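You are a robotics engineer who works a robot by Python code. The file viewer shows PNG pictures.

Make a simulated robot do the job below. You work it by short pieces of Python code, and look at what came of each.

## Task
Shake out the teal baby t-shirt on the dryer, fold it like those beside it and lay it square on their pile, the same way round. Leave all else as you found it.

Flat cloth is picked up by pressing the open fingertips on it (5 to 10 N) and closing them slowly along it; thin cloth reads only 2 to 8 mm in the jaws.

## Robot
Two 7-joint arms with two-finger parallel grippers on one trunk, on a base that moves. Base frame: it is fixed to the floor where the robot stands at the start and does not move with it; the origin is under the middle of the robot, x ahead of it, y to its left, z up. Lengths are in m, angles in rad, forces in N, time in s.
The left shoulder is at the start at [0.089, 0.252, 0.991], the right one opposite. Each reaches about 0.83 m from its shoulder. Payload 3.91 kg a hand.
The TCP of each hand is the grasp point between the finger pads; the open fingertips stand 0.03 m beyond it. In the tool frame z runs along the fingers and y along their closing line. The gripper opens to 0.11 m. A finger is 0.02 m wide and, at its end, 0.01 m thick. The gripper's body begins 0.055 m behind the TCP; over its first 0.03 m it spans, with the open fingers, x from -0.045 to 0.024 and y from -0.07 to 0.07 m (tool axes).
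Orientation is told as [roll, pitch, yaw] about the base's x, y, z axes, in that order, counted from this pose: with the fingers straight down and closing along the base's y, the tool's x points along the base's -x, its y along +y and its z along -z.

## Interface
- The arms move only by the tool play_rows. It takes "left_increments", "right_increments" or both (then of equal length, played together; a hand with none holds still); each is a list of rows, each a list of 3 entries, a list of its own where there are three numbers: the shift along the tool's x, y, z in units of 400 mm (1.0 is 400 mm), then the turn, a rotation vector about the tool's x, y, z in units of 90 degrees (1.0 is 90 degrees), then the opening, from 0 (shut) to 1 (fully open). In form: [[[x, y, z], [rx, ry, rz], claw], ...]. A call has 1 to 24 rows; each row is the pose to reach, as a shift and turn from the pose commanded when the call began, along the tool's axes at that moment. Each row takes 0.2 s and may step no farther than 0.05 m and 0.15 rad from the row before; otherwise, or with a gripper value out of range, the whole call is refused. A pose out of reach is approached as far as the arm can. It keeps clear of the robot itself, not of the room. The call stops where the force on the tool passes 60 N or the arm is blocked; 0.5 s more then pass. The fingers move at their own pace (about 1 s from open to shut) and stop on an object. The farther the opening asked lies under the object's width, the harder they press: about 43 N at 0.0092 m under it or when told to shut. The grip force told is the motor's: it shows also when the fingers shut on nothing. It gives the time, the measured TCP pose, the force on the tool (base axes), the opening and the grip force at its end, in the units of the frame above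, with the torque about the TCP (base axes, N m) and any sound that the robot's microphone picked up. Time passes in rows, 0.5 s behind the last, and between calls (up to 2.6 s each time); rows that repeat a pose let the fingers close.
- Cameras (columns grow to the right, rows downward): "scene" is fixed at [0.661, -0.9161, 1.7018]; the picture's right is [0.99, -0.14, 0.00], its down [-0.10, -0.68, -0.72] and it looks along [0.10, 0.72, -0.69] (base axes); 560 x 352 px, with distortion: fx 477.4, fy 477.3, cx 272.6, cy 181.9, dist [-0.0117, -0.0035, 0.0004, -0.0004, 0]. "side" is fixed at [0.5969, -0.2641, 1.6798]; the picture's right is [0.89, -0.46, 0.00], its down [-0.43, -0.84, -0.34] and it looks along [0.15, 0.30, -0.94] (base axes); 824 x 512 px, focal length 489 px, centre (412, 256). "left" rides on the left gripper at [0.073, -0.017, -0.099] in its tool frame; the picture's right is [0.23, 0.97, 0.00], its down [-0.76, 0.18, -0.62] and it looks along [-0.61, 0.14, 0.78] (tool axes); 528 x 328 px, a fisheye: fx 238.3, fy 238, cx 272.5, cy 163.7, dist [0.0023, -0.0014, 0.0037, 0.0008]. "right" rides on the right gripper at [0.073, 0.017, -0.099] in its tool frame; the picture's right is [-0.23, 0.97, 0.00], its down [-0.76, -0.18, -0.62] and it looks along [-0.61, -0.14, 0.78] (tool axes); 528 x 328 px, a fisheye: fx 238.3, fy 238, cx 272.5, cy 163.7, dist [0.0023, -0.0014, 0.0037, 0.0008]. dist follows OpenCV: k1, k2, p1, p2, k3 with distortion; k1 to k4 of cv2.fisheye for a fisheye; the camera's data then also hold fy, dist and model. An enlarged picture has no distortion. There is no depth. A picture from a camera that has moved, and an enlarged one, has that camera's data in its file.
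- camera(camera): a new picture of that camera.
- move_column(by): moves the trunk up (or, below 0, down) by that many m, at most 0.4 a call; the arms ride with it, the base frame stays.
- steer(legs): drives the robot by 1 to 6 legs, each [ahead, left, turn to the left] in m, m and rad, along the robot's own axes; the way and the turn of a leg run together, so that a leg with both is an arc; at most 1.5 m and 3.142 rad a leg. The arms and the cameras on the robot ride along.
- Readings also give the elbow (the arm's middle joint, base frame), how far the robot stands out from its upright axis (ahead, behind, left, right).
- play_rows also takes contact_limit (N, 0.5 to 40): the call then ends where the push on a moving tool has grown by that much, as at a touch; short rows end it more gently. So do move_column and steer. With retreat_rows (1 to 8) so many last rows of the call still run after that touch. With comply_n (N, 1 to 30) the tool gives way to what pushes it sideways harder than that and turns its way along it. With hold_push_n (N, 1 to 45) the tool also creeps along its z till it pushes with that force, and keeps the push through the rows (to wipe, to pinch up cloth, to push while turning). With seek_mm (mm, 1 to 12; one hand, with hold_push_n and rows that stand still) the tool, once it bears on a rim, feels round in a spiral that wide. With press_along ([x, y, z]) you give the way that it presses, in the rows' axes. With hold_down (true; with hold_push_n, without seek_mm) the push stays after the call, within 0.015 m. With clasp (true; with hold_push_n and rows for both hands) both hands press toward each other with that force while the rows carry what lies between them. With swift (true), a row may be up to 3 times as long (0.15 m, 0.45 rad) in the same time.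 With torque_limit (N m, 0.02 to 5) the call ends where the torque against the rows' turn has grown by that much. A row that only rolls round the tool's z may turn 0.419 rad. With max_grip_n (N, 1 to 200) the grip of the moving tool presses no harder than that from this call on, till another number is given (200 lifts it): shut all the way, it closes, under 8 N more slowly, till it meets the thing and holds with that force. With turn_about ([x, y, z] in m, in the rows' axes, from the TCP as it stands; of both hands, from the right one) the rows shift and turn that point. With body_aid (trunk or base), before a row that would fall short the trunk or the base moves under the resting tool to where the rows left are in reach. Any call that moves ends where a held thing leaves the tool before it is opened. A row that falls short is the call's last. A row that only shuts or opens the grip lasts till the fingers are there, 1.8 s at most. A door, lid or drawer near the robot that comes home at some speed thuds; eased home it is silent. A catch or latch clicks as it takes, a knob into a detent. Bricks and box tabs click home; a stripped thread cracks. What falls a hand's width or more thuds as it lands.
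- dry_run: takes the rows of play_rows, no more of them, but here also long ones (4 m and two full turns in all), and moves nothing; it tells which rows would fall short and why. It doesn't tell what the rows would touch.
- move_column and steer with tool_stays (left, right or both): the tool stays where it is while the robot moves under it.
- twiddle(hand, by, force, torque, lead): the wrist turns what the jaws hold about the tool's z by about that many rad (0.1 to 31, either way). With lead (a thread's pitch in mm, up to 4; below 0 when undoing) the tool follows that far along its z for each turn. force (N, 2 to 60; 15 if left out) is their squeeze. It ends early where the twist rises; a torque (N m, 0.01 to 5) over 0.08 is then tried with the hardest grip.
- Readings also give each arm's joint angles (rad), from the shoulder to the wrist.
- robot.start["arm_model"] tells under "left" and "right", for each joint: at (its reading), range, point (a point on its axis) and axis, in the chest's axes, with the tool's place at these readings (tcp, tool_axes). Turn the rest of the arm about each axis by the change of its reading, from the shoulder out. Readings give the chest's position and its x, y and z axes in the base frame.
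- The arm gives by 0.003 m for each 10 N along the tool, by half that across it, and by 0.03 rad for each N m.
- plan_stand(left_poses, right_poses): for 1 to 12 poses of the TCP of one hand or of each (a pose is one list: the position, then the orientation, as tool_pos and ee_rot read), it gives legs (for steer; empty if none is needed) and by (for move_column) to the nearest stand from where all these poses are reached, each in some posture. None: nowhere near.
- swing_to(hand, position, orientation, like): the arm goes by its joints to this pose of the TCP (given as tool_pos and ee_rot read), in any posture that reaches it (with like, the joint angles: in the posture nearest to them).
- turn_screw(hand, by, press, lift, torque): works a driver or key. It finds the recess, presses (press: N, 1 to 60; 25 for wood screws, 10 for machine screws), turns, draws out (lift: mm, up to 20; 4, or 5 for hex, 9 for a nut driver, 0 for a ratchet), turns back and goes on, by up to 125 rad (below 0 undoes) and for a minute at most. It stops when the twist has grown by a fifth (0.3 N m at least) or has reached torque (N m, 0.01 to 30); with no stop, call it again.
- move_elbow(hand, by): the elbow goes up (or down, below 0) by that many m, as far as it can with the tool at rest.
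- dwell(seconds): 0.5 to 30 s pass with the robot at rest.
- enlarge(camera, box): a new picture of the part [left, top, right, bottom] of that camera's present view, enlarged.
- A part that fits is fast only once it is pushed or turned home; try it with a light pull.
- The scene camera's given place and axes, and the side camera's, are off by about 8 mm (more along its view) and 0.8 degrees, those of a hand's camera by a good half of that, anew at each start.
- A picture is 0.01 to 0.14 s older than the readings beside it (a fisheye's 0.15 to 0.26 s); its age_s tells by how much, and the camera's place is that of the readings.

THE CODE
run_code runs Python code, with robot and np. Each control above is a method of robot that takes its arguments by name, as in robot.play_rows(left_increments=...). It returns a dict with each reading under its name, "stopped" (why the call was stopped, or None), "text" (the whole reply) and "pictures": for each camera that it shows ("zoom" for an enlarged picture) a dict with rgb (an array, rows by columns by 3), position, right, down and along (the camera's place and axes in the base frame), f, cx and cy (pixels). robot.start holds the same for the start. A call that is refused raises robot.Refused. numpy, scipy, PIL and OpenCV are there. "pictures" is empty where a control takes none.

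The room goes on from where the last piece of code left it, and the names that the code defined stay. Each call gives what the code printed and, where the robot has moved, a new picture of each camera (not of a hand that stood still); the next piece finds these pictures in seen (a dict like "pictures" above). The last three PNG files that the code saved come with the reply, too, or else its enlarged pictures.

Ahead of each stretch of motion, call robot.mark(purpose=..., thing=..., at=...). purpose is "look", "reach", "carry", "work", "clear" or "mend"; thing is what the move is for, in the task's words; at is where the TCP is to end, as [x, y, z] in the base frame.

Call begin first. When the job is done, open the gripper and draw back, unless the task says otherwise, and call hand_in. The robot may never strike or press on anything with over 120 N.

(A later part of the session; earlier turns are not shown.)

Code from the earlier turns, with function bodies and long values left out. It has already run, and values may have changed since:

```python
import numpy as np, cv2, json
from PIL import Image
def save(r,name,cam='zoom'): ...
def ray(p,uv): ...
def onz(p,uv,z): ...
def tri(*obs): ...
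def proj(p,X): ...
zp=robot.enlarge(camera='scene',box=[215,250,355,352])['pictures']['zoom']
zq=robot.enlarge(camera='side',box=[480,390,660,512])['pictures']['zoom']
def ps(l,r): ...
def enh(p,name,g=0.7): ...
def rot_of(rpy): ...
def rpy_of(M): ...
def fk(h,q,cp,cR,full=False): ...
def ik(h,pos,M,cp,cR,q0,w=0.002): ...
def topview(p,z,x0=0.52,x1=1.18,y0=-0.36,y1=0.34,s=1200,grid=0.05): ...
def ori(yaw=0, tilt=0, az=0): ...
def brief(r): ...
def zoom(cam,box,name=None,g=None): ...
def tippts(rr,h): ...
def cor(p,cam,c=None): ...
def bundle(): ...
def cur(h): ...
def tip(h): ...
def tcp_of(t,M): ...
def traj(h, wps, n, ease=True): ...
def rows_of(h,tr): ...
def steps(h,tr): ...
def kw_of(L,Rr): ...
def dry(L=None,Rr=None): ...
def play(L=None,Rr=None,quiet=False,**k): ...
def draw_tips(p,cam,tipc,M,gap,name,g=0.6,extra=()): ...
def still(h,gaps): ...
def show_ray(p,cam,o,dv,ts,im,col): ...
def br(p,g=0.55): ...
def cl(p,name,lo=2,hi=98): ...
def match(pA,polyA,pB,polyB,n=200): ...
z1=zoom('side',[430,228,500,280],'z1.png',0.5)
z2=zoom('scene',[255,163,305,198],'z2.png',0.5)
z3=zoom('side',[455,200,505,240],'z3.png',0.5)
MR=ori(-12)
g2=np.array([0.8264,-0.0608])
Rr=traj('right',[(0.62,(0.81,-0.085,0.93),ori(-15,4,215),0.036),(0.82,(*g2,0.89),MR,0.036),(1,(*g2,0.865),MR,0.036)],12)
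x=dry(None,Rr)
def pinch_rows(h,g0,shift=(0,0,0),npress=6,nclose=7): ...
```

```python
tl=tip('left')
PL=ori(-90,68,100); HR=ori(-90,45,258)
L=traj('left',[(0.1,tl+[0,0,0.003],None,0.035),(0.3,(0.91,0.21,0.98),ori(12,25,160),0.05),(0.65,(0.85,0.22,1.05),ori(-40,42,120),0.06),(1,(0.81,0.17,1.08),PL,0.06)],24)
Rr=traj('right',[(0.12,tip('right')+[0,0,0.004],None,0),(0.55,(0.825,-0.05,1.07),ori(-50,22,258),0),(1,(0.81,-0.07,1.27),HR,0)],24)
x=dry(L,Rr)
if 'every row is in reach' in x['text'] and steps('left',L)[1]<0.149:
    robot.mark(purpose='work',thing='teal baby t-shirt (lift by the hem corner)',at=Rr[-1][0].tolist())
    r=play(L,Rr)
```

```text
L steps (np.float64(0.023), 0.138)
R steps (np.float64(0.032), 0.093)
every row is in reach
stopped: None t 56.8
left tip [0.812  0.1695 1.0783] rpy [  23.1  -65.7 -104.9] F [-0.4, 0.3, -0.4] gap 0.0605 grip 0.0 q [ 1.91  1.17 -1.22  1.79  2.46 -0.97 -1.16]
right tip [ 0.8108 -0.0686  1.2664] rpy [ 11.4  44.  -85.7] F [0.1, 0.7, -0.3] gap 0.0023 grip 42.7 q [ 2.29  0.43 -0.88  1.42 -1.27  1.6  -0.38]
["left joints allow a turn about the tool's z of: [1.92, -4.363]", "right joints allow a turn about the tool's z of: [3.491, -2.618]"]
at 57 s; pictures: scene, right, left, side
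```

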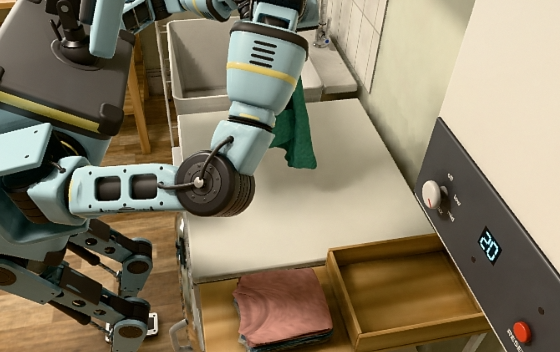

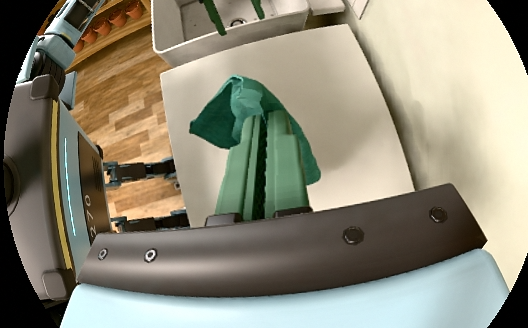

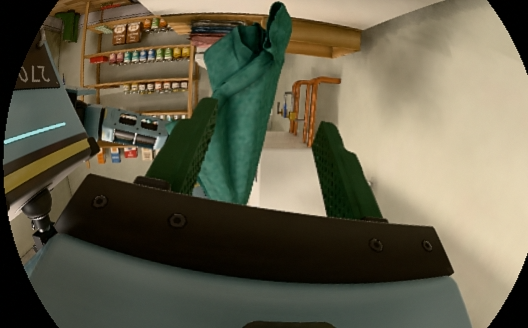

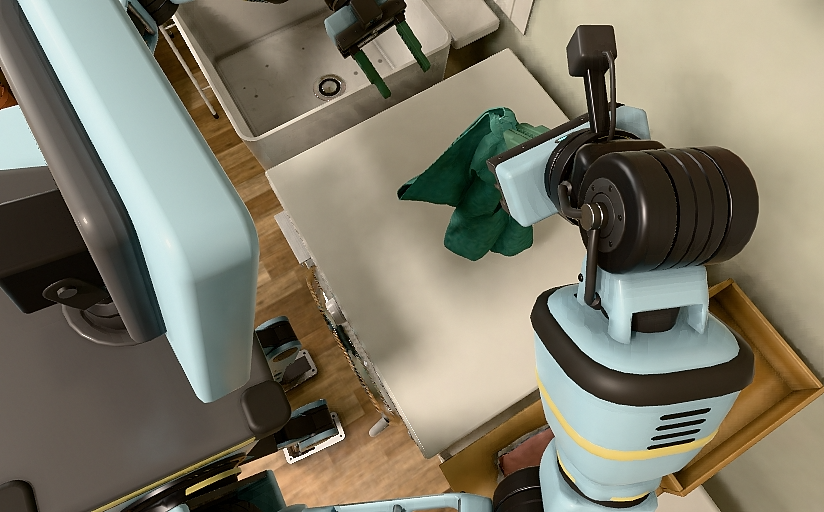

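```python
V8=dict(seen); r8=r
za=zoom('side',[385,95,555,270],'z1.png',0.5)
zb=zoom('right',[175,55,335,200],'z2.png',0.6)
zc=zoom('left',[140,0,320,210],'z3.png',0.5)
```

```text
at 58 s; pictures: z1.png, z2.png, z3.png
```

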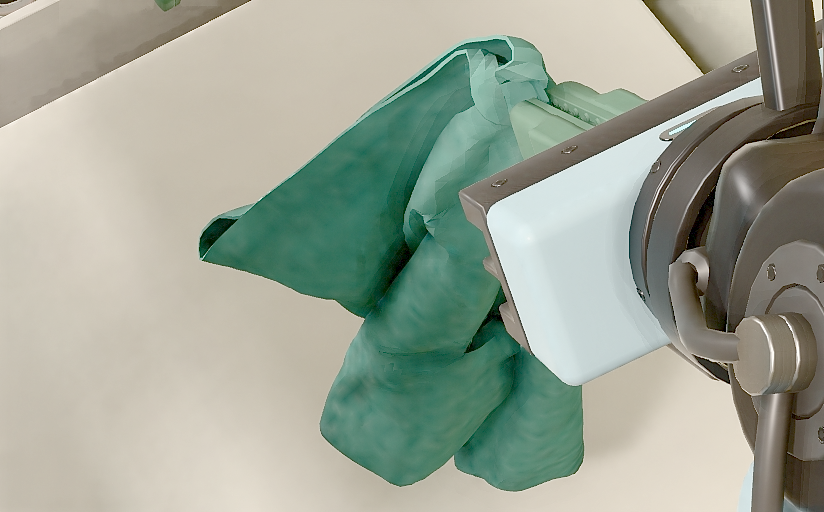

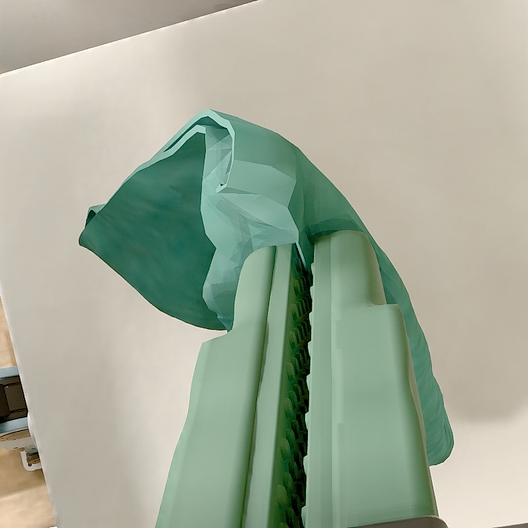

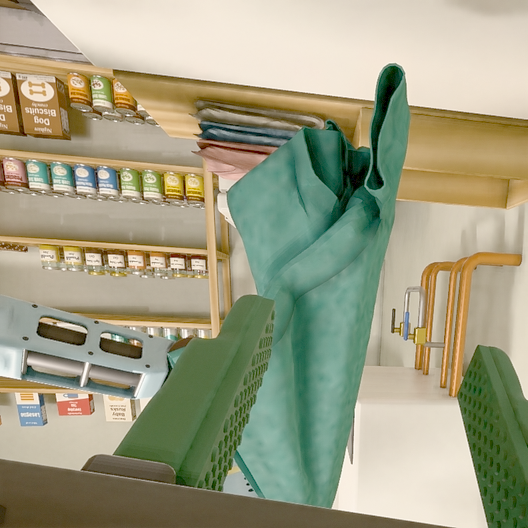

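```python
A,B,C=cor(za,'side'),cor(zb,'right'),cor(zc,'left')
print('H1',tri((A,(201,259)),(B,(80,241))))
print('hem')
match(B,[(80,241),(103,207),(130,183),(160,155),(190,125)],A,[(201,259),(255,205),(310,162),(355,122),(410,82),(465,45),(500,36)])
print('seam')
match(B,[(100,260),(130,285),(165,310),(200,327)],A,[(201,259),(250,274),(300,291),(335,301),(365,317)])
X=tri((A,(201,259)),(B,(80,241)))[0]
print(proj(C,X))
print('S1 cuff',[onz(C,(392,66),zz) for zz in (0.88,0.9,0.92)])
```

```text
H1 (array([0.7156, 0.0143, 1.1137]), [0.0022656006621123445, 0.0022656006621123046])
hem
(80, 241) [237. 223.] [ 0.7276 -0.0006  1.1553] 0.0
(103, 207) [342. 133.] [ 0.7587 -0.0249  1.2328] 0.0
(130, 183) [482.  41.] [ 0.7837 -0.0582  1.3114] 0.0
(160, 155) [465.  45.] [ 0.7865 -0.0473  1.2952] 0.0007
(190, 125) [465.  45.] [ 0.7917 -0.0397  1.2853] 0.0025
seam
(100, 260) [218. 264.] [0.7215 0.007  1.1116] 0.0001
(130, 285) [258. 277.] [ 0.7334 -0.0087  1.1158] 0.0
(165, 310) [299. 291.] [ 0.7462 -0.0231  1.1157] 0.0
(200, 327) [335. 301.] [ 0.7588 -0.0327  1.1109] 0.0
[[170.4683 372.0286]]
S1 cuff [array([ 0.8716, -0.1291,  0.88  ]), array([ 0.862 , -0.0814,  0.9   ]), array([ 0.8523, -0.0338,  0.92  ])]
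at 58 s; pictures: none, as the robot has not moved
```

```python
zd=zoom('left',[150,90,260,215],'z1.png',0.5)
ze=zoom('side',[392,165,442,212],'z2.png',0.5)
zf=zoom('scene',[255,60,330,180],'z3.png',0.5)
o,dv=ray(A,(201,259))
for zz in (1.05,1.08,1.11,1.14):
    X=o+dv*(zz-o[2])/dv[2]; print(X,proj(cor(zd,'left'),X),proj(B,X))
```

```text
[0.7289 0.0427 1.05  ] [[142.9529 -19.1132]] [[140.2109 228.0621]]
[0.7227 0.0281 1.08  ] [[138.8011  94.8689]] [[116.228  237.8306]]
[0.7164 0.0136 1.11  ] [[135.279  191.5594]] [[ 87.4076 249.5694]]
[ 0.7102 -0.001   1.14  ] [[132.2537 274.6158]] [[ 52.1219 263.9416]]
at 58 s; pictures: z1.png, z2.png, z3.png
```

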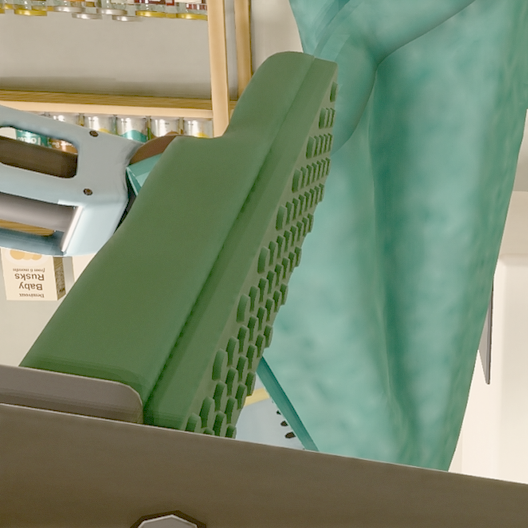

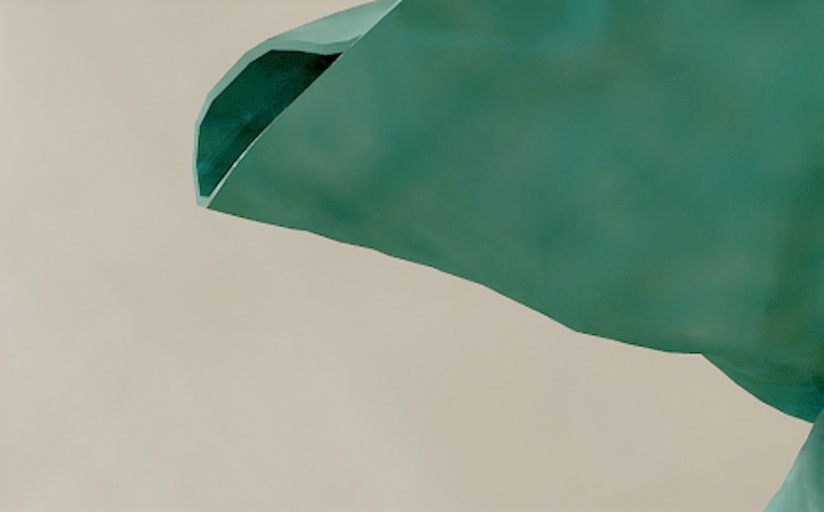

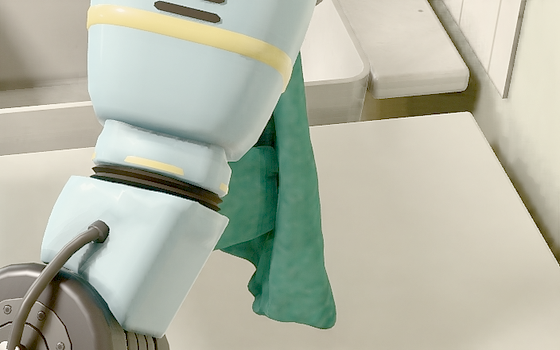

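```python
D_=cor(zd,'left')
print(tri((D_,(128,168)),(cor(ze,'side'),(205,207))))
print('hem'); match(D_,[(137,195),(260,365),(312,447)],A,[(201,259),(255,205),(310,162),(355,122),(410,82),(465,45),(500,36)])
print('seam'); match(D_,[(160,155),(310,55),(345,5)],A,[(201,259),(250,274),(300,291),(335,301),(365,317),(420,350)])
```

```text
(array([0.7167, 0.0167, 1.1025]), [0.0010956363415442498, 0.0010956363415442327])
hem
(137, 195) [203. 257.] [0.717  0.0134 1.1111] 0.0002
(260, 365) [285. 182.] [ 0.7492 -0.0017  1.1727] 0.0002
(312, 447) [339. 136.] [ 0.7656 -0.0132  1.2102] 0.0001
seam
(160, 155) [217. 264.] [0.7242 0.0135 1.0986] 0.0001
(310, 55) [326. 298.] [ 0.7681 -0.0118  1.0672] 0.0
(345, 5) [348. 308.] [ 0.7796 -0.0143  1.0506] 0.0
at 58 s; pictures: none, as the robot has not moved
```

```python
GL=ori(-38,57,142)
H1=np.array([0.717,0.016,1.103]); hem=np.array([0.405,-0.228,0.885]); seam=np.array([0.745,-0.41,-0.526])
off=np.array([0.08,0,0])
gt=H1+off+0.028*seam+0.02*hem+0.003*np.array([0.484,0.875,0]); print(gt,GL[:,2])
L=traj('left',[(0.6,gt-0.115*GL[:,2]+[0,0.015,-0.01],ori(-50,58,133),0.06),(1,gt-0.065*GL[:,2],GL,0.06)],13)
Rr=traj('right',[(0.85,tip('right')+off,None,0),(1,None,None,0)],13)
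x=dry(L,Rr)
if 'every row is in reach' in x['text'] and steps('left',L)[1]<0.149:
    robot.mark(purpose='reach',thing='second hem corner of the teal baby t-shirt',at=tcp_of(gt,GL).tolist())
    r=play(L,Rr)
```

```text
[0.8274 0.0026 1.106 ] [ 0.6609 -0.5163 -0.5446]
L steps (np.float64(0.024), 0.105)
R steps (np.float64(0.011), 0.0)
every row is in reach
stopped: None t 61.0
left tip [0.784  0.0378 1.1427] rpy [ -0.5 -57.  -38. ] F [-0.5, 0.2, 0.4] gap 0.0605 grip 0.0 q [ 2.48  0.84 -1.48  2.26  1.26 -1.03  0.98]
right tip [ 0.8904 -0.0698  1.2667] rpy [ 11.5  43.8 -85.9] F [0.8, -0.1, -1.2] gap 0.0023 grip 42.2 q [ 2.34  0.29 -0.92  0.99 -1.32  1.63 -0.65]
["left joints allow a turn about the tool's z of: [4.014, -2.094]", "right joints allow a turn about the tool's z of: [3.665, -2.269]"]
at 61 s; pictures: scene, right, left, side
```

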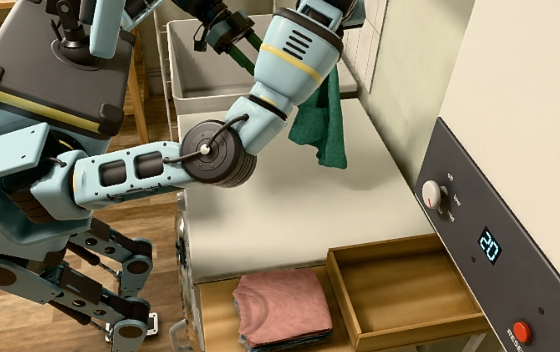

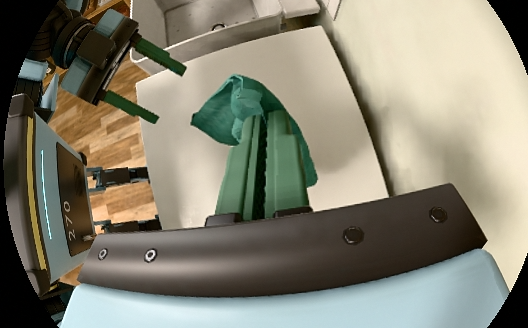

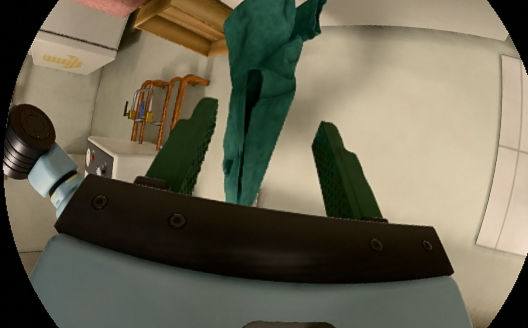

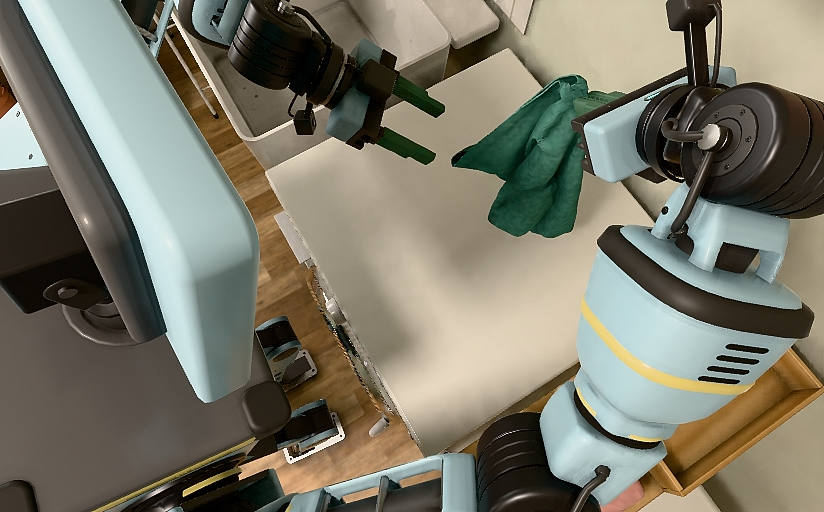

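```python
V9=dict(seen); r9=r
za=zoom('side',[420,110,520,190],'z1.png',0.5)
zc=zoom('left',[190,30,340,210],'z2.png',0.5)
V9b={c:robot.camera(camera=c)['pictures'][c] for c in ('side','left','right')}
X,e=tri((cor(V9b['side'],'side'),(452,166)),(cor(V9b['left'],'left'),(248,70)),(cor(V9b['right'],'right'),(190,124)))
print(X,e); print(GL.T@(X-tip('left')), GL.T@(X-gt))
```

```text
[0.7906 0.0055 1.1081] [0.001832216662993274, 0.000652835344861751, 0.0018192692486590357]
[ 0.0153 -0.0214  0.0399] [ 0.0149 -0.0203 -0.027 ]
at 62 s; pictures: z1.png, z2.png
```

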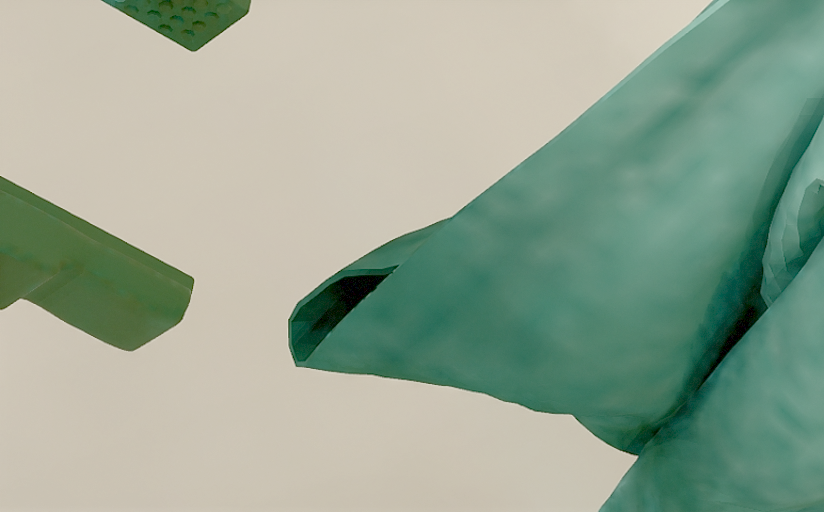

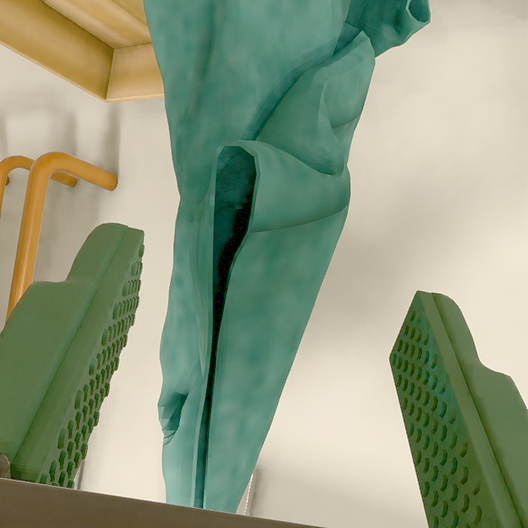

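```python
gt2=gt+GL@np.array([-0.003,-0.012,0.0])
L=traj('left',[(0.45,tip('left')+GL@np.array([-0.003,-0.012,0.028]),GL,0.06),(1,gt2,GL,0.045)],5)
L+=[(L[-1][0],GL,g) for g in (0.03,0.015,0,0,0)]
robot.mark(purpose='reach',thing='second hem corner of the teal baby t-shirt',at=L[-1][0].tolist())
r=play(L,None)
zc=zoom('left',[190,30,340,210],'z2.png',0.5)
```

```text
stopped: None t 64.8
left tip [ 0.8218 -0.0084  1.1069] rpy [  0.1 -57.2 -38. ] F [-0.2, -0.1, 0.7] gap 0.0025 grip 42.8 q [ 2.4   0.68 -1.55  2.15  1.08 -0.99  1.06]
right tip [ 0.8905 -0.0699  1.2666] rpy [ 11.5  43.8 -85.9] F [0.9, -0.3, -0.5] gap 0.0023 grip 42.6 q [ 2.34  0.29 -0.92  1.   -1.32  1.63 -0.65]
["left joints allow a turn about the tool's z of: [4.363, -2.967]"]
at 65 s; pictures: scene, left, side, z2.png
```

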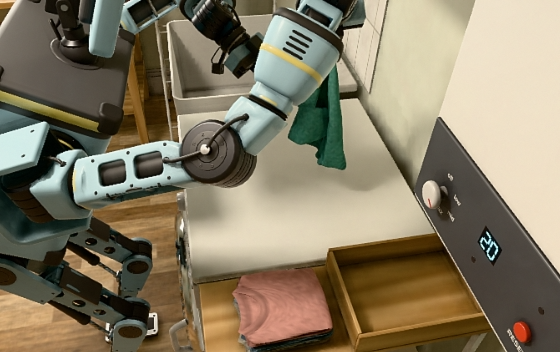

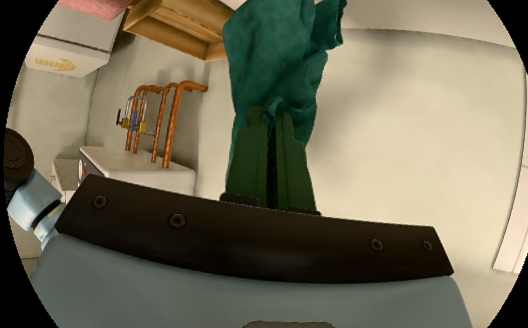

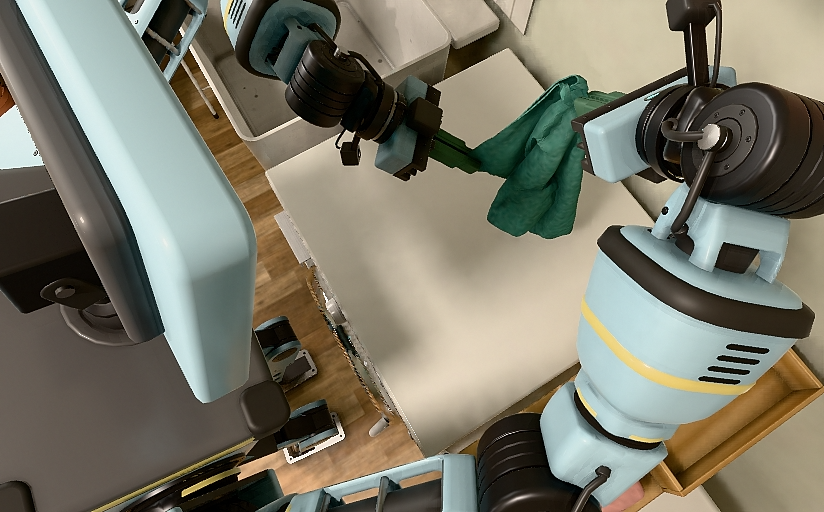

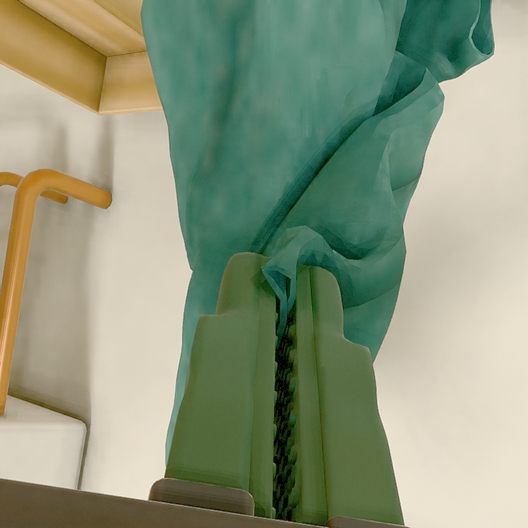

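```python
HL=ori(-90,36,140); HR=ori(-90,36,232)
L=traj('left',[(0.5,(0.835,0.04,1.17),ori(-65,46,141),0),(1,(0.865,0.07,1.245),HL,0)],10)
Rr=traj('right',[(0.5,(0.88,-0.10,1.255),None,0),(1,(0.865,-0.112,1.245),HR,0)],10)
def dist(L,Rr): return [round(float(np.linalg.norm((a[0]+.03*a[1][:,2])-(b[0]+.03*b[1][:,2]))),3) for a,b in zip(L,Rr)]
print(dist(L,Rr))
x=dry(L,Rr)
if 'every row is in reach' in x['text'] and steps('left',L)[1]<0.149:
    robot.mark(purpose='work',thing='teal baby t-shirt (spread by the hem)',at=L[-1][0].tolist())
    r=play(L,Rr)
```

```text
[0.181, 0.176, 0.173, 0.171, 0.17, 0.17, 0.172, 0.176, 0.179, 0.182]
L steps (np.float64(0.021), 0.125)
R steps (np.float64(0.008), 0.086)
every row is in reach
stopped: None t 67.6
left tip [0.8646 0.0699 1.2455] rpy [ 28.7 -22.2 -95.6] F [0.1, 0.4, 0.4] gap 0.0025 grip 43.0 q [ 2.64  0.55 -1.44  1.45  1.84 -1.44 -0.56]
right tip [ 0.8661 -0.1117  1.2457] rpy [ 23.8  27.6 -83.9] F [0.0, -0.6, -0.2] gap 0.0023 grip 43.0 q [ 2.37  0.44 -1.01  1.36 -1.48  1.66 -0.54]
["left joints allow a turn about the tool's z of: [2.443, -3.665]", "right joints allow a turn about the tool's z of: [3.491, -2.443]"]
at 68 s; pictures: scene, right, left, side
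```

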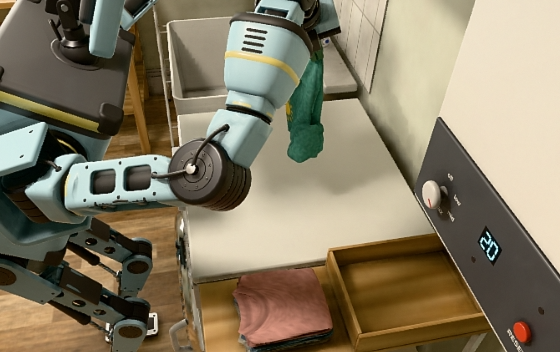

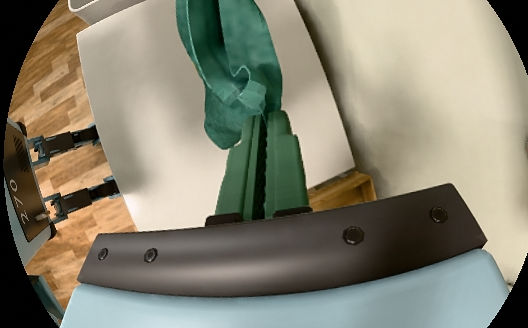

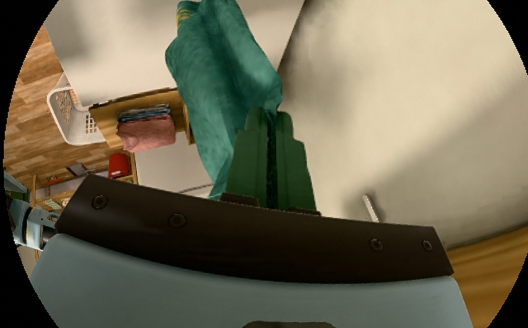

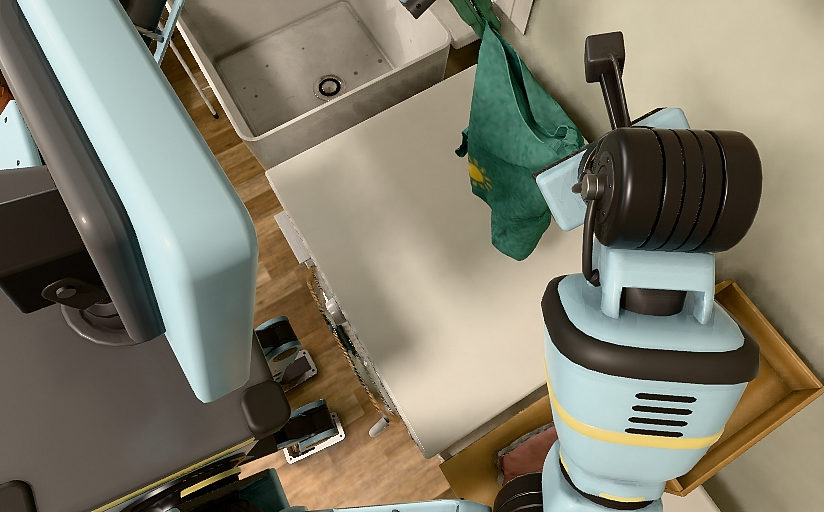

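```python
V10=dict(seen); r10=r
za=zoom('side',[430,0,610,270],'z1.png',0.5)
zb=zoom('right',[160,0,320,160],'z2.png',0.6)
zc=zoom('left',[150,0,320,200],'z3.png',0.5)
```

```text
at 70 s; pictures: z1.png, z2.png, z3.png
```

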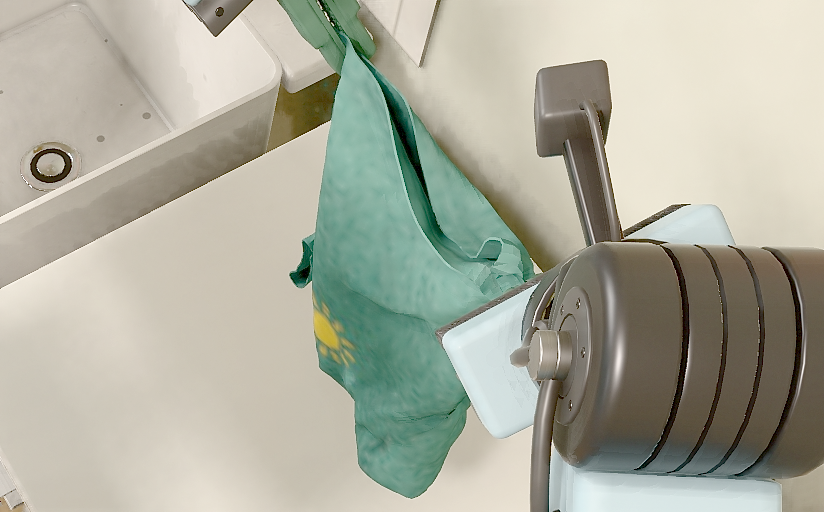

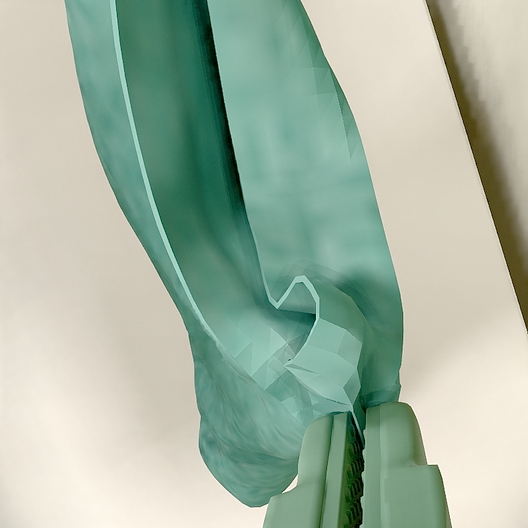

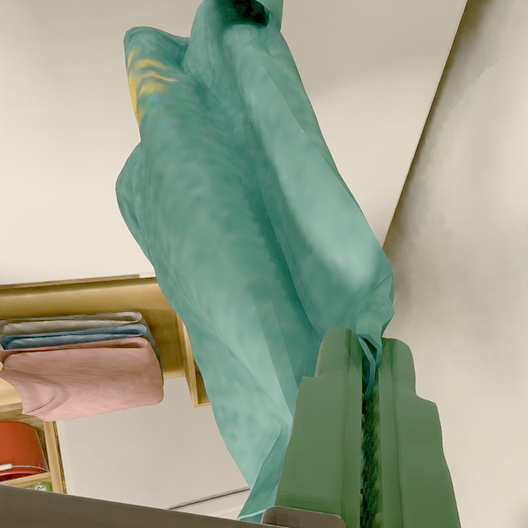

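```python
L=traj('left',[(1,tip('left')+[0,0.025,0],None,0)],5,ease=False)
Rr=traj('right',[(1,tip('right')+[0,-0.025,0],None,0)],5,ease=False)
robot.mark(purpose='work',thing='teal baby t-shirt (spread by the hem)',at=L[-1][0].tolist())
r=play(L,Rr,contact_limit=2.5)
print(np.linalg.norm(tip('left')-tip('right')))
za=zoom('side',[430,0,610,270],'z1.png',0.5)
```

```text
stopped: stopped in row 5 (left hand): the force on the tool changed by as much as was asked; the commanded pose now lies on the row's line, as far along as the tool got t 71.8
left tip [0.8649 0.091  1.2473] rpy [ 28.7 -22.2 -95.6] F [0.2, -2.6, -0.1] gap 0.0025 grip 42.9 q [ 2.64  0.6  -1.45  1.46  1.86 -1.44 -0.59]
right tip [ 0.8646 -0.1346  1.2454] rpy [ 23.8  27.7 -83.8] F [0.5, 2.4, 0.6] gap 0.0026 grip 43.5 q [ 2.36  0.49 -1.    1.38 -1.47  1.68 -0.57]
["left joints allow a turn about the tool's z of: [2.443, -3.665]", "right joints allow a turn about the tool's z of: [3.491, -2.443]", "stopped in row 5 (left hand): the force on the tool changed by as much as was asked; the commanded pose now lies on the row's line, as far along as the tool got"]
0.22558924699309874
at 73 s; pictures: scene, right, left, side, z1.png
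```

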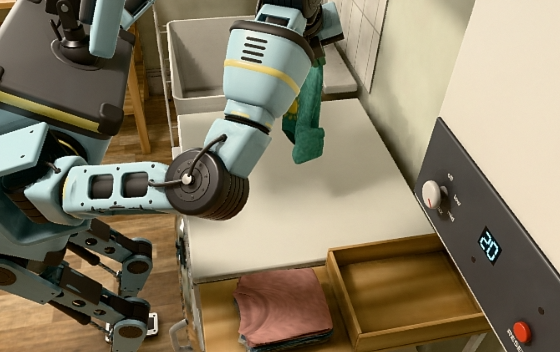

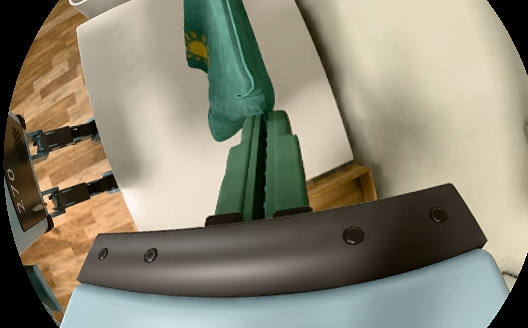

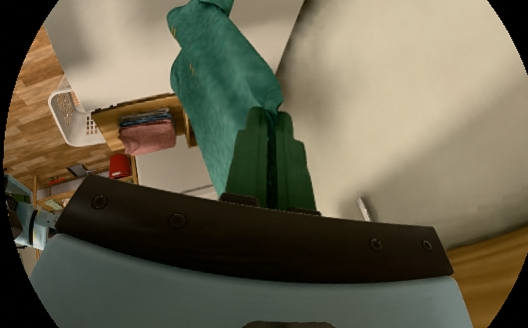

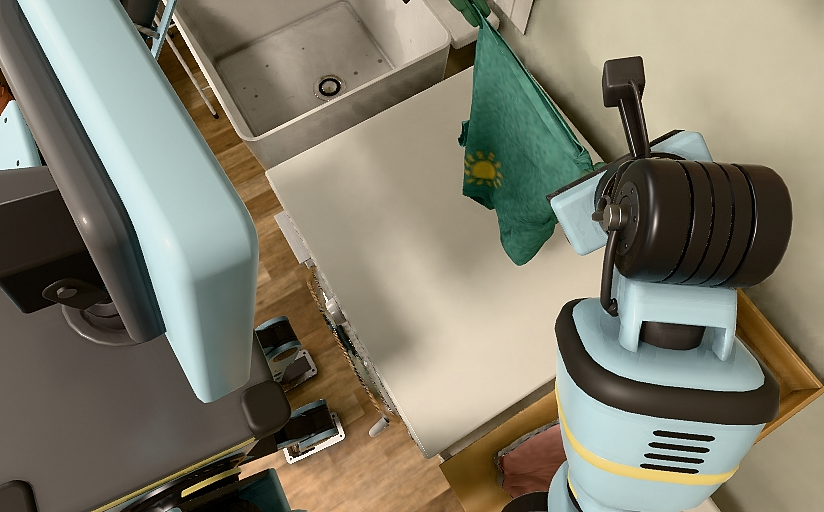

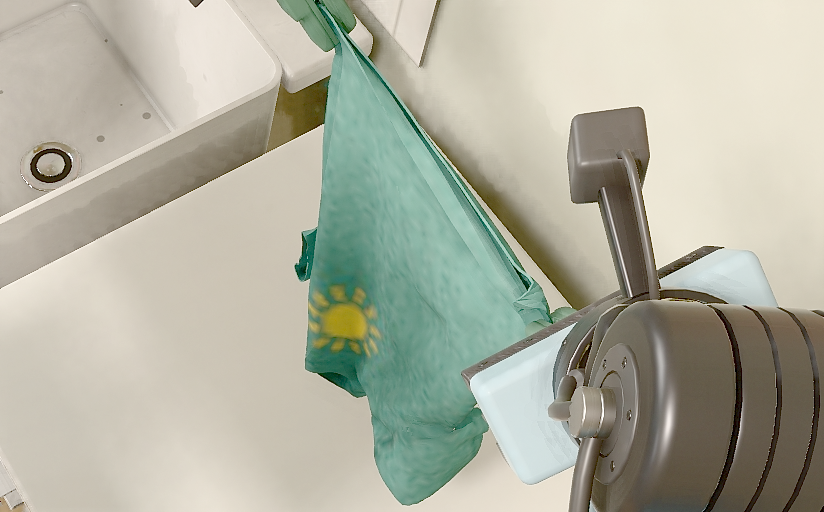

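```python
pat=[(-0.01,0.035),(-0.02,0.06),(0.025,-0.025),(-0.02,0.06),(0.025,-0.025),(-0.02,0.06),(0.02,-0.02),(0.01,0.0),(0.01,0.0)]
pl,Ml=cur('left');pr,Mr=cur('right')
L=[(pl+[dx,-0.0035,dz-0.001],Ml,0) for dx,dz in pat]; Rr=[(pr+[dx,0.0035,dz],Mr,0) for dx,dz in pat]
x=dry(L,Rr)
robot.mark(purpose='work',thing='teal baby t-shirt (shake out)',at=L[-1][0].tolist())
r=play(L,Rr,swift=True)
```

```text
L steps (np.float64(0.096), 0)
R steps (np.float64(0.096), 0)
every row is in reach
stopped: None t 74.9
left tip [0.8755 0.0886 1.246 ] rpy [ 28.8 -22.1 -95.7] F [0.0, -1.9, -1.3] gap 0.0025 grip 43.0 q [ 2.59  0.57 -1.38  1.43  1.81 -1.48 -0.6 ]
right tip [ 0.8779 -0.1319  1.2448] rpy [ 23.9  27.7 -83.9] F [0.0, 1.0, 0.5] gap 0.0023 grip 42.7 q [ 2.36  0.46 -1.    1.33 -1.48  1.67 -0.6 ]
["left joints allow a turn about the tool's z of: [2.269, -3.665]", "right joints allow a turn about the tool's z of: [3.665, -2.269]"]
at 75 s; pictures: scene, right, left, side
```

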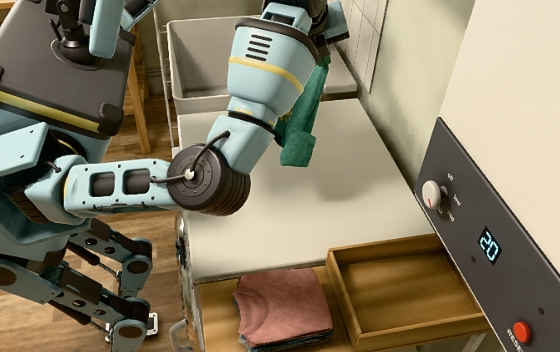

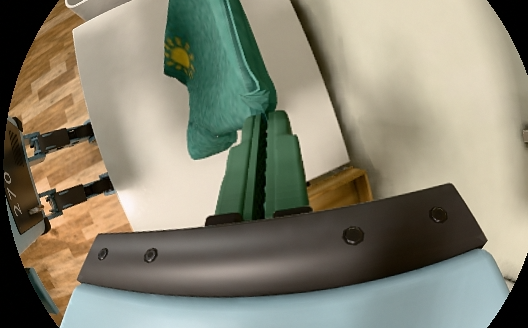

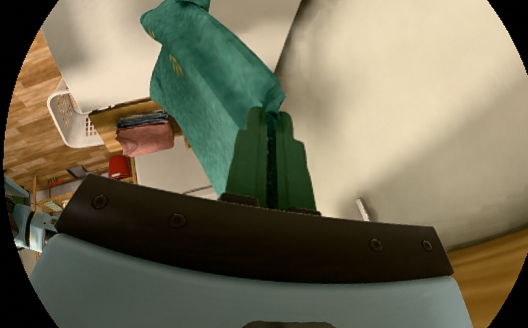

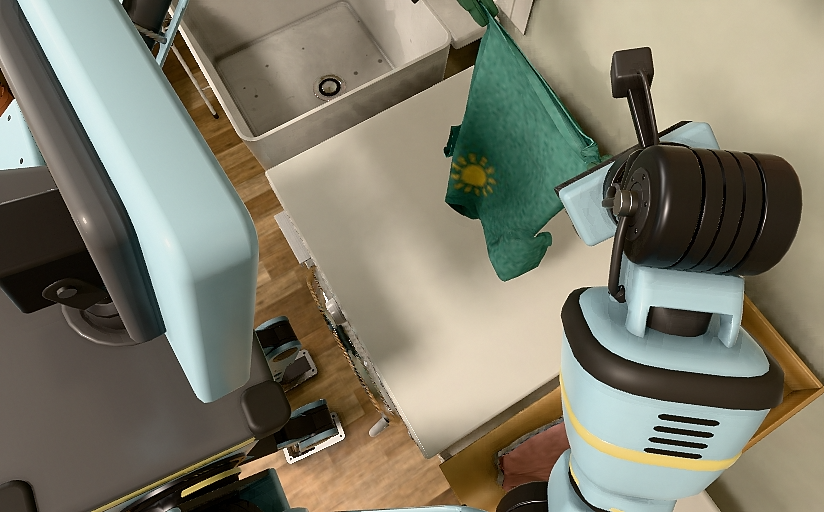

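```python
za=zoom('side',[430,90,590,295],'z1.png',0.5)
zb=zoom('scene',[265,55,345,175],'z2.png',0.5)
zc=zoom('left',[0,0,528,328],'z3.png',0.55)
```

```text
at 81 s; pictures: z1.png, z2.png, z3.png
```

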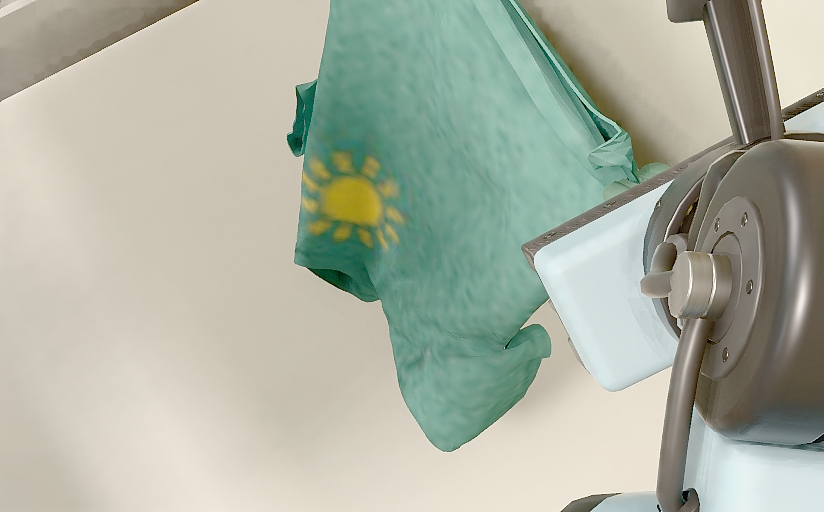

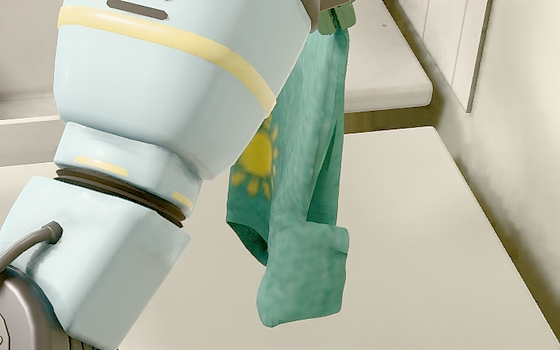

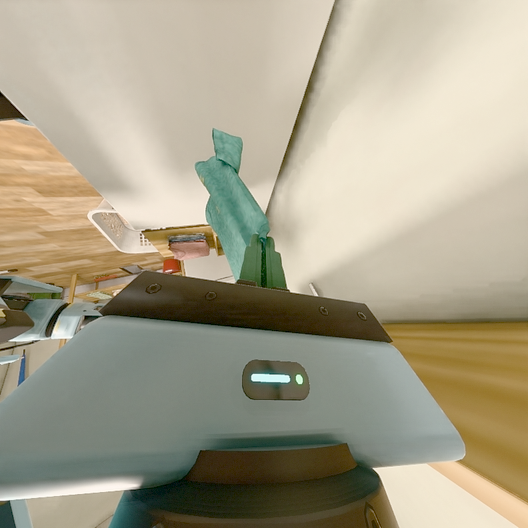

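```python
print('shoulder',tri((cor(za,'side'),(450,450)),(cor(zb,'scene'),(270,325))))
print('collar',tri((cor(za,'side'),(295,264)),(cor(zb,'scene'),(227,222))))
A,B=cor(zq,'side'),cor(zp,'scene')
for n,a,b in [('collar L',(100,148),(128,407)),('fold L',(372,63),(476,81)),('fold R',(442,266),(724,440)),('sh L',(135,87),(135,278)),('neck low',(194,200),(334,490))]:
    print(n,tri((B,a),(A,b)))
Image.fromarray(topview(B,0.897,0.64,0.88,-0.54,-0.31,3000,0.02)).save('z1.png')
Image.fromarray(topview(A,0.897,0.64,0.88,-0.54,-0.31,3000,0.02)).save('z2.png')
```

```text
shoulder (array([ 0.8455, -0.1427,  0.9902]), [0.002937979796718615, 0.002937979796718628])
collar (array([0.8356, 0.0156, 0.9671]), [0.006015959744447252, 0.006015959744447374])
collar L (array([ 0.6708, -0.3918,  0.8992]), [0.00029194844525545446, 0.00029194844525558814])
fold L (array([ 0.8356, -0.3573,  0.9056]), [0.00010801406389156868, 0.00010801406389150126])
fold R (array([ 0.8452, -0.4928,  0.9065]), [0.001625857094928347, 0.0016258570949280792])
sh L (array([ 0.6939, -0.3569,  0.9051]), [0.0005940360731499357, 0.0005940360731499231])
neck low (array([ 0.7179, -0.4422,  0.9162]), [0.001210928317340063, 0.0012109283173401405])
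at 81 s; pictures: z1.png, z2.png
```

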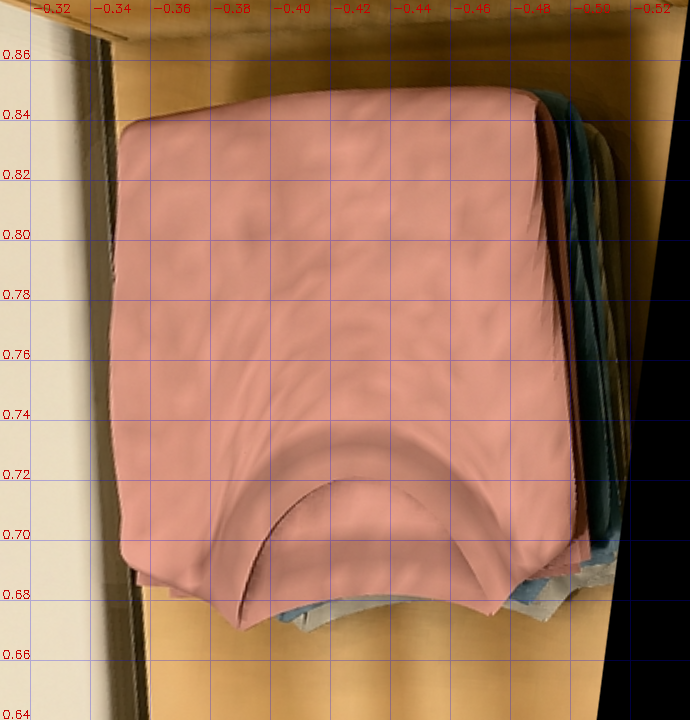

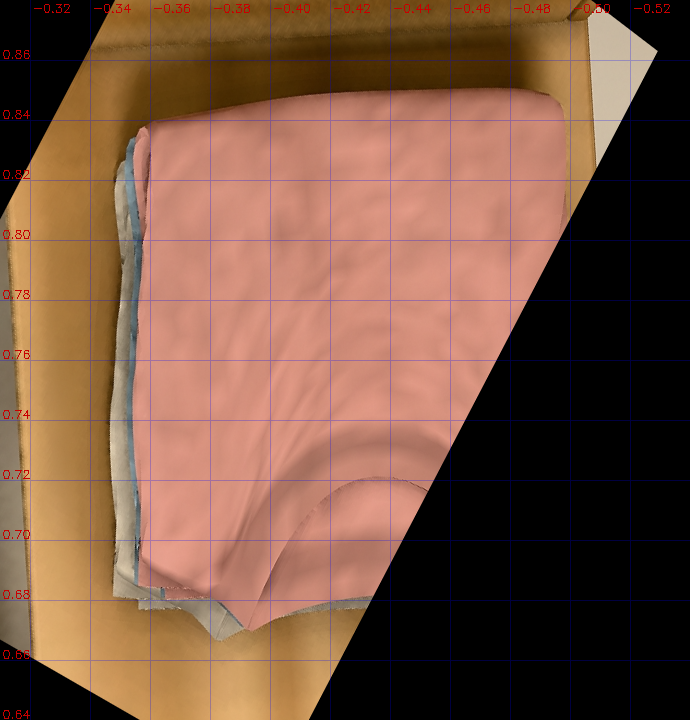

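```python
mid=[(0.30,(1.055,-0.008,1.185),0.003),(0.44,(0.985,-0.012,1.115),0.008),(0.58,(0.905,-0.016,1.04),0.012),(0.72,(0.825,-0.02,0.965),0.016),(0.86,(0.75,-0.024,0.90),0.019),(1,(0.693,-0.027,0.865),0.019)]
oL=[ori(-88,48,158),ori(-87,44,156),None,None,None,ori(-87,40,152)]
oR=[ori(-88,46,205),ori(-87,40,210),ori(-87,33,215),ori(-87,25,222),ori(-87,18,228),ori(-87,12,235)]
hw=0.1088
wl=[];wr=[]
for i,((u,c,sk),a,b) in enumerate(zip(mid,oL,oR)):
    c=np.array(c); dz=0.004*(i/5)
    wl.append((u,c+[-sk/2,hw,dz],a,0)); wr.append((u,c+[sk/2,-hw,-dz],b,0))
L=traj('left',wl,24);Rr=traj('right',wr,24)
print(dist(L,Rr))
x=dry(L,Rr)
```

```text
[0.22, 0.22, 0.219, 0.219, 0.218, 0.218, 0.218, 0.218, 0.218, 0.218, 0.218, 0.218, 0.218, 0.218, 0.218, 0.218, 0.218, 0.218, 0.218, 0.219, 0.219, 0.219, 0.219, 0.219]
L steps (np.float64(0.042), 0.048)
R steps (np.float64(0.04), 0.061)
left hand would fall short: row 21, 22, 23, 24 (row 21: joint 4 at its end (1 is at the shoulder); short by 0.02 m and 0.017 rad; the last pose is in reach with the trunk moved by 0.05 m; with body_aid the robot looks for a place from which the rows are in reach)
at 82 s; pictures: scene, side
```

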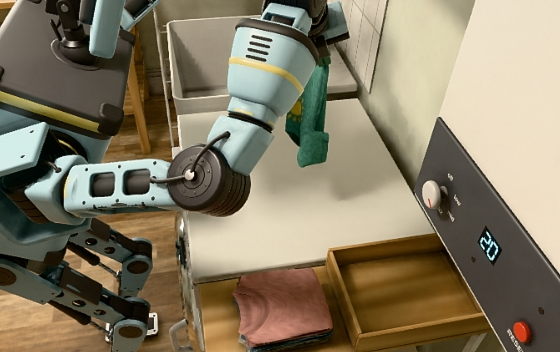

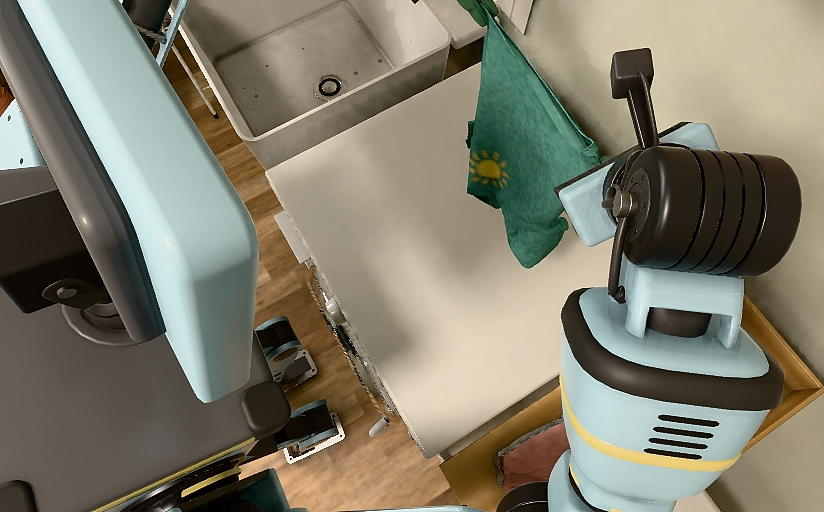

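```python
oL=[ori(-88,48,158),ori(-87,44,160),ori(-87,40,165),ori(-87,36,172),ori(-87,32,180),ori(-87,30,183)]
wl=[];wr=[]
for i,((u,c,sk),a,b) in enumerate(zip(mid,oL,oR)):
    c=np.array(c); dz=0.004*(i/5)
    wl.append((u,c+[-sk/2,hw,dz],a,0)); wr.append((u,c+[sk/2,-hw,-dz],b,0))
L=traj('left',wl,24);Rr=traj('right',wr,24)
x=dry(L,Rr)
if 'every row is in reach' in x['text']:
    robot.mark(purpose='carry',thing='teal baby t-shirt (lay it face down on the dryer)',at=L[-1][0].tolist())
    r=play(L,Rr)
```

```text
L steps (np.float64(0.042), 0.048)
R steps (np.float64(0.04), 0.061)
every row is in reach
stopped: None t 87.2
left tip [0.6833 0.0818 0.8688] rpy [ 30.1  -0.1 -87. ] F [-0.4, -0.7, -0.7] gap 0.0025 grip 43.4 q [ 2.17  0.52 -1.89  2.48  0.94 -1.58  0.5 ]
right tip [ 0.6998 -0.1351  0.8601] rpy [  7.5   9.3 -86.5] F [-0.3, 0.5, -0.2] gap 0.0023 grip 43.3 q [ 1.83  0.71 -1.43  2.22 -1.84  1.49 -0.12]
["left joints allow a turn about the tool's z of: [4.189, -2.793]", "right joints allow a turn about the tool's z of: [3.316, -2.967]"]
at 87 s; pictures: scene, right, left, side
```

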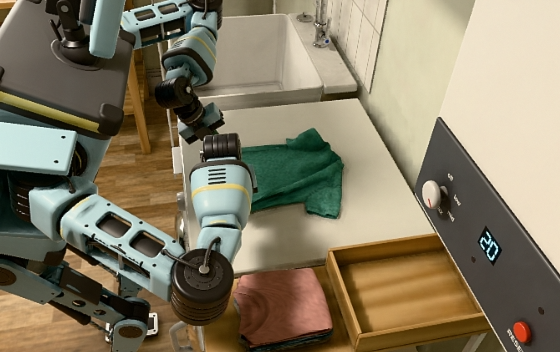

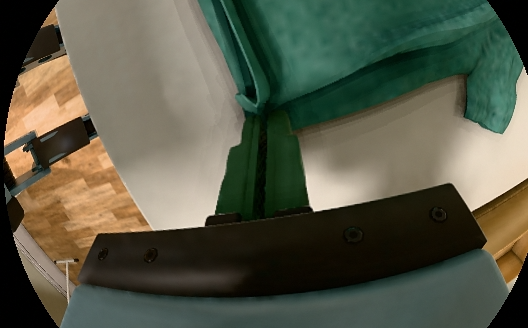

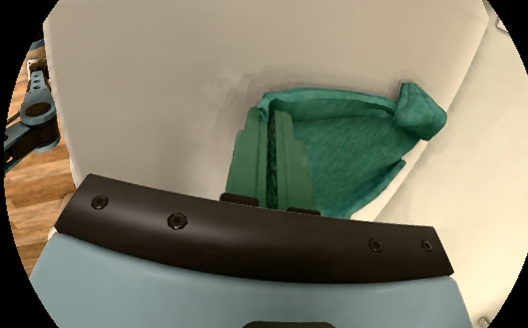

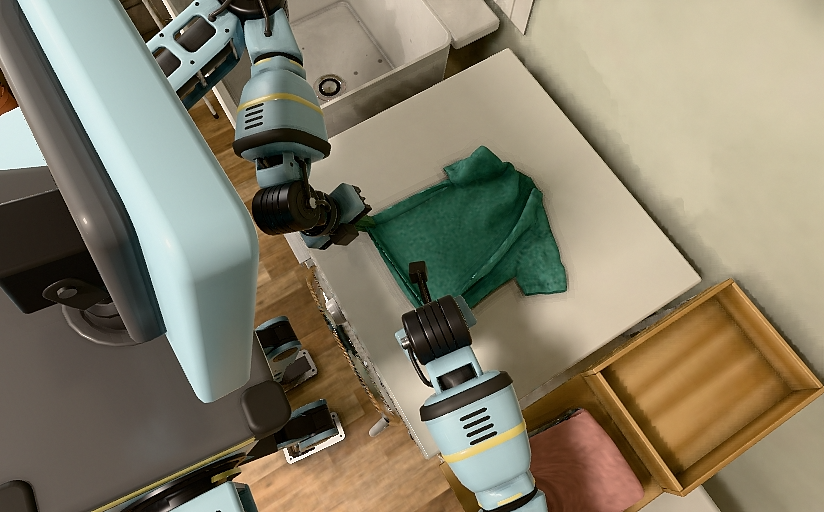

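```python
V11=dict(seen); r11=r
za=zoom('side',[360,135,580,315],'z1.png',0.55)
zb=zoom('scene',[235,120,355,225],'z2.png',0.55)
def tv(p,cam,name,z=0.856,box=(0.62,1.06,-0.24,0.22),s=1700,g=0.6,grid=0.02):
    q=dict(cor(p,cam)); q['rgb']=br(p,g); Image.fromarray(topview(q,z,*box,s,grid)).save(name)
tv(za,'side','z3.png')
```

```text
at 87 s; pictures: z1.png, z2.png, z3.png
```

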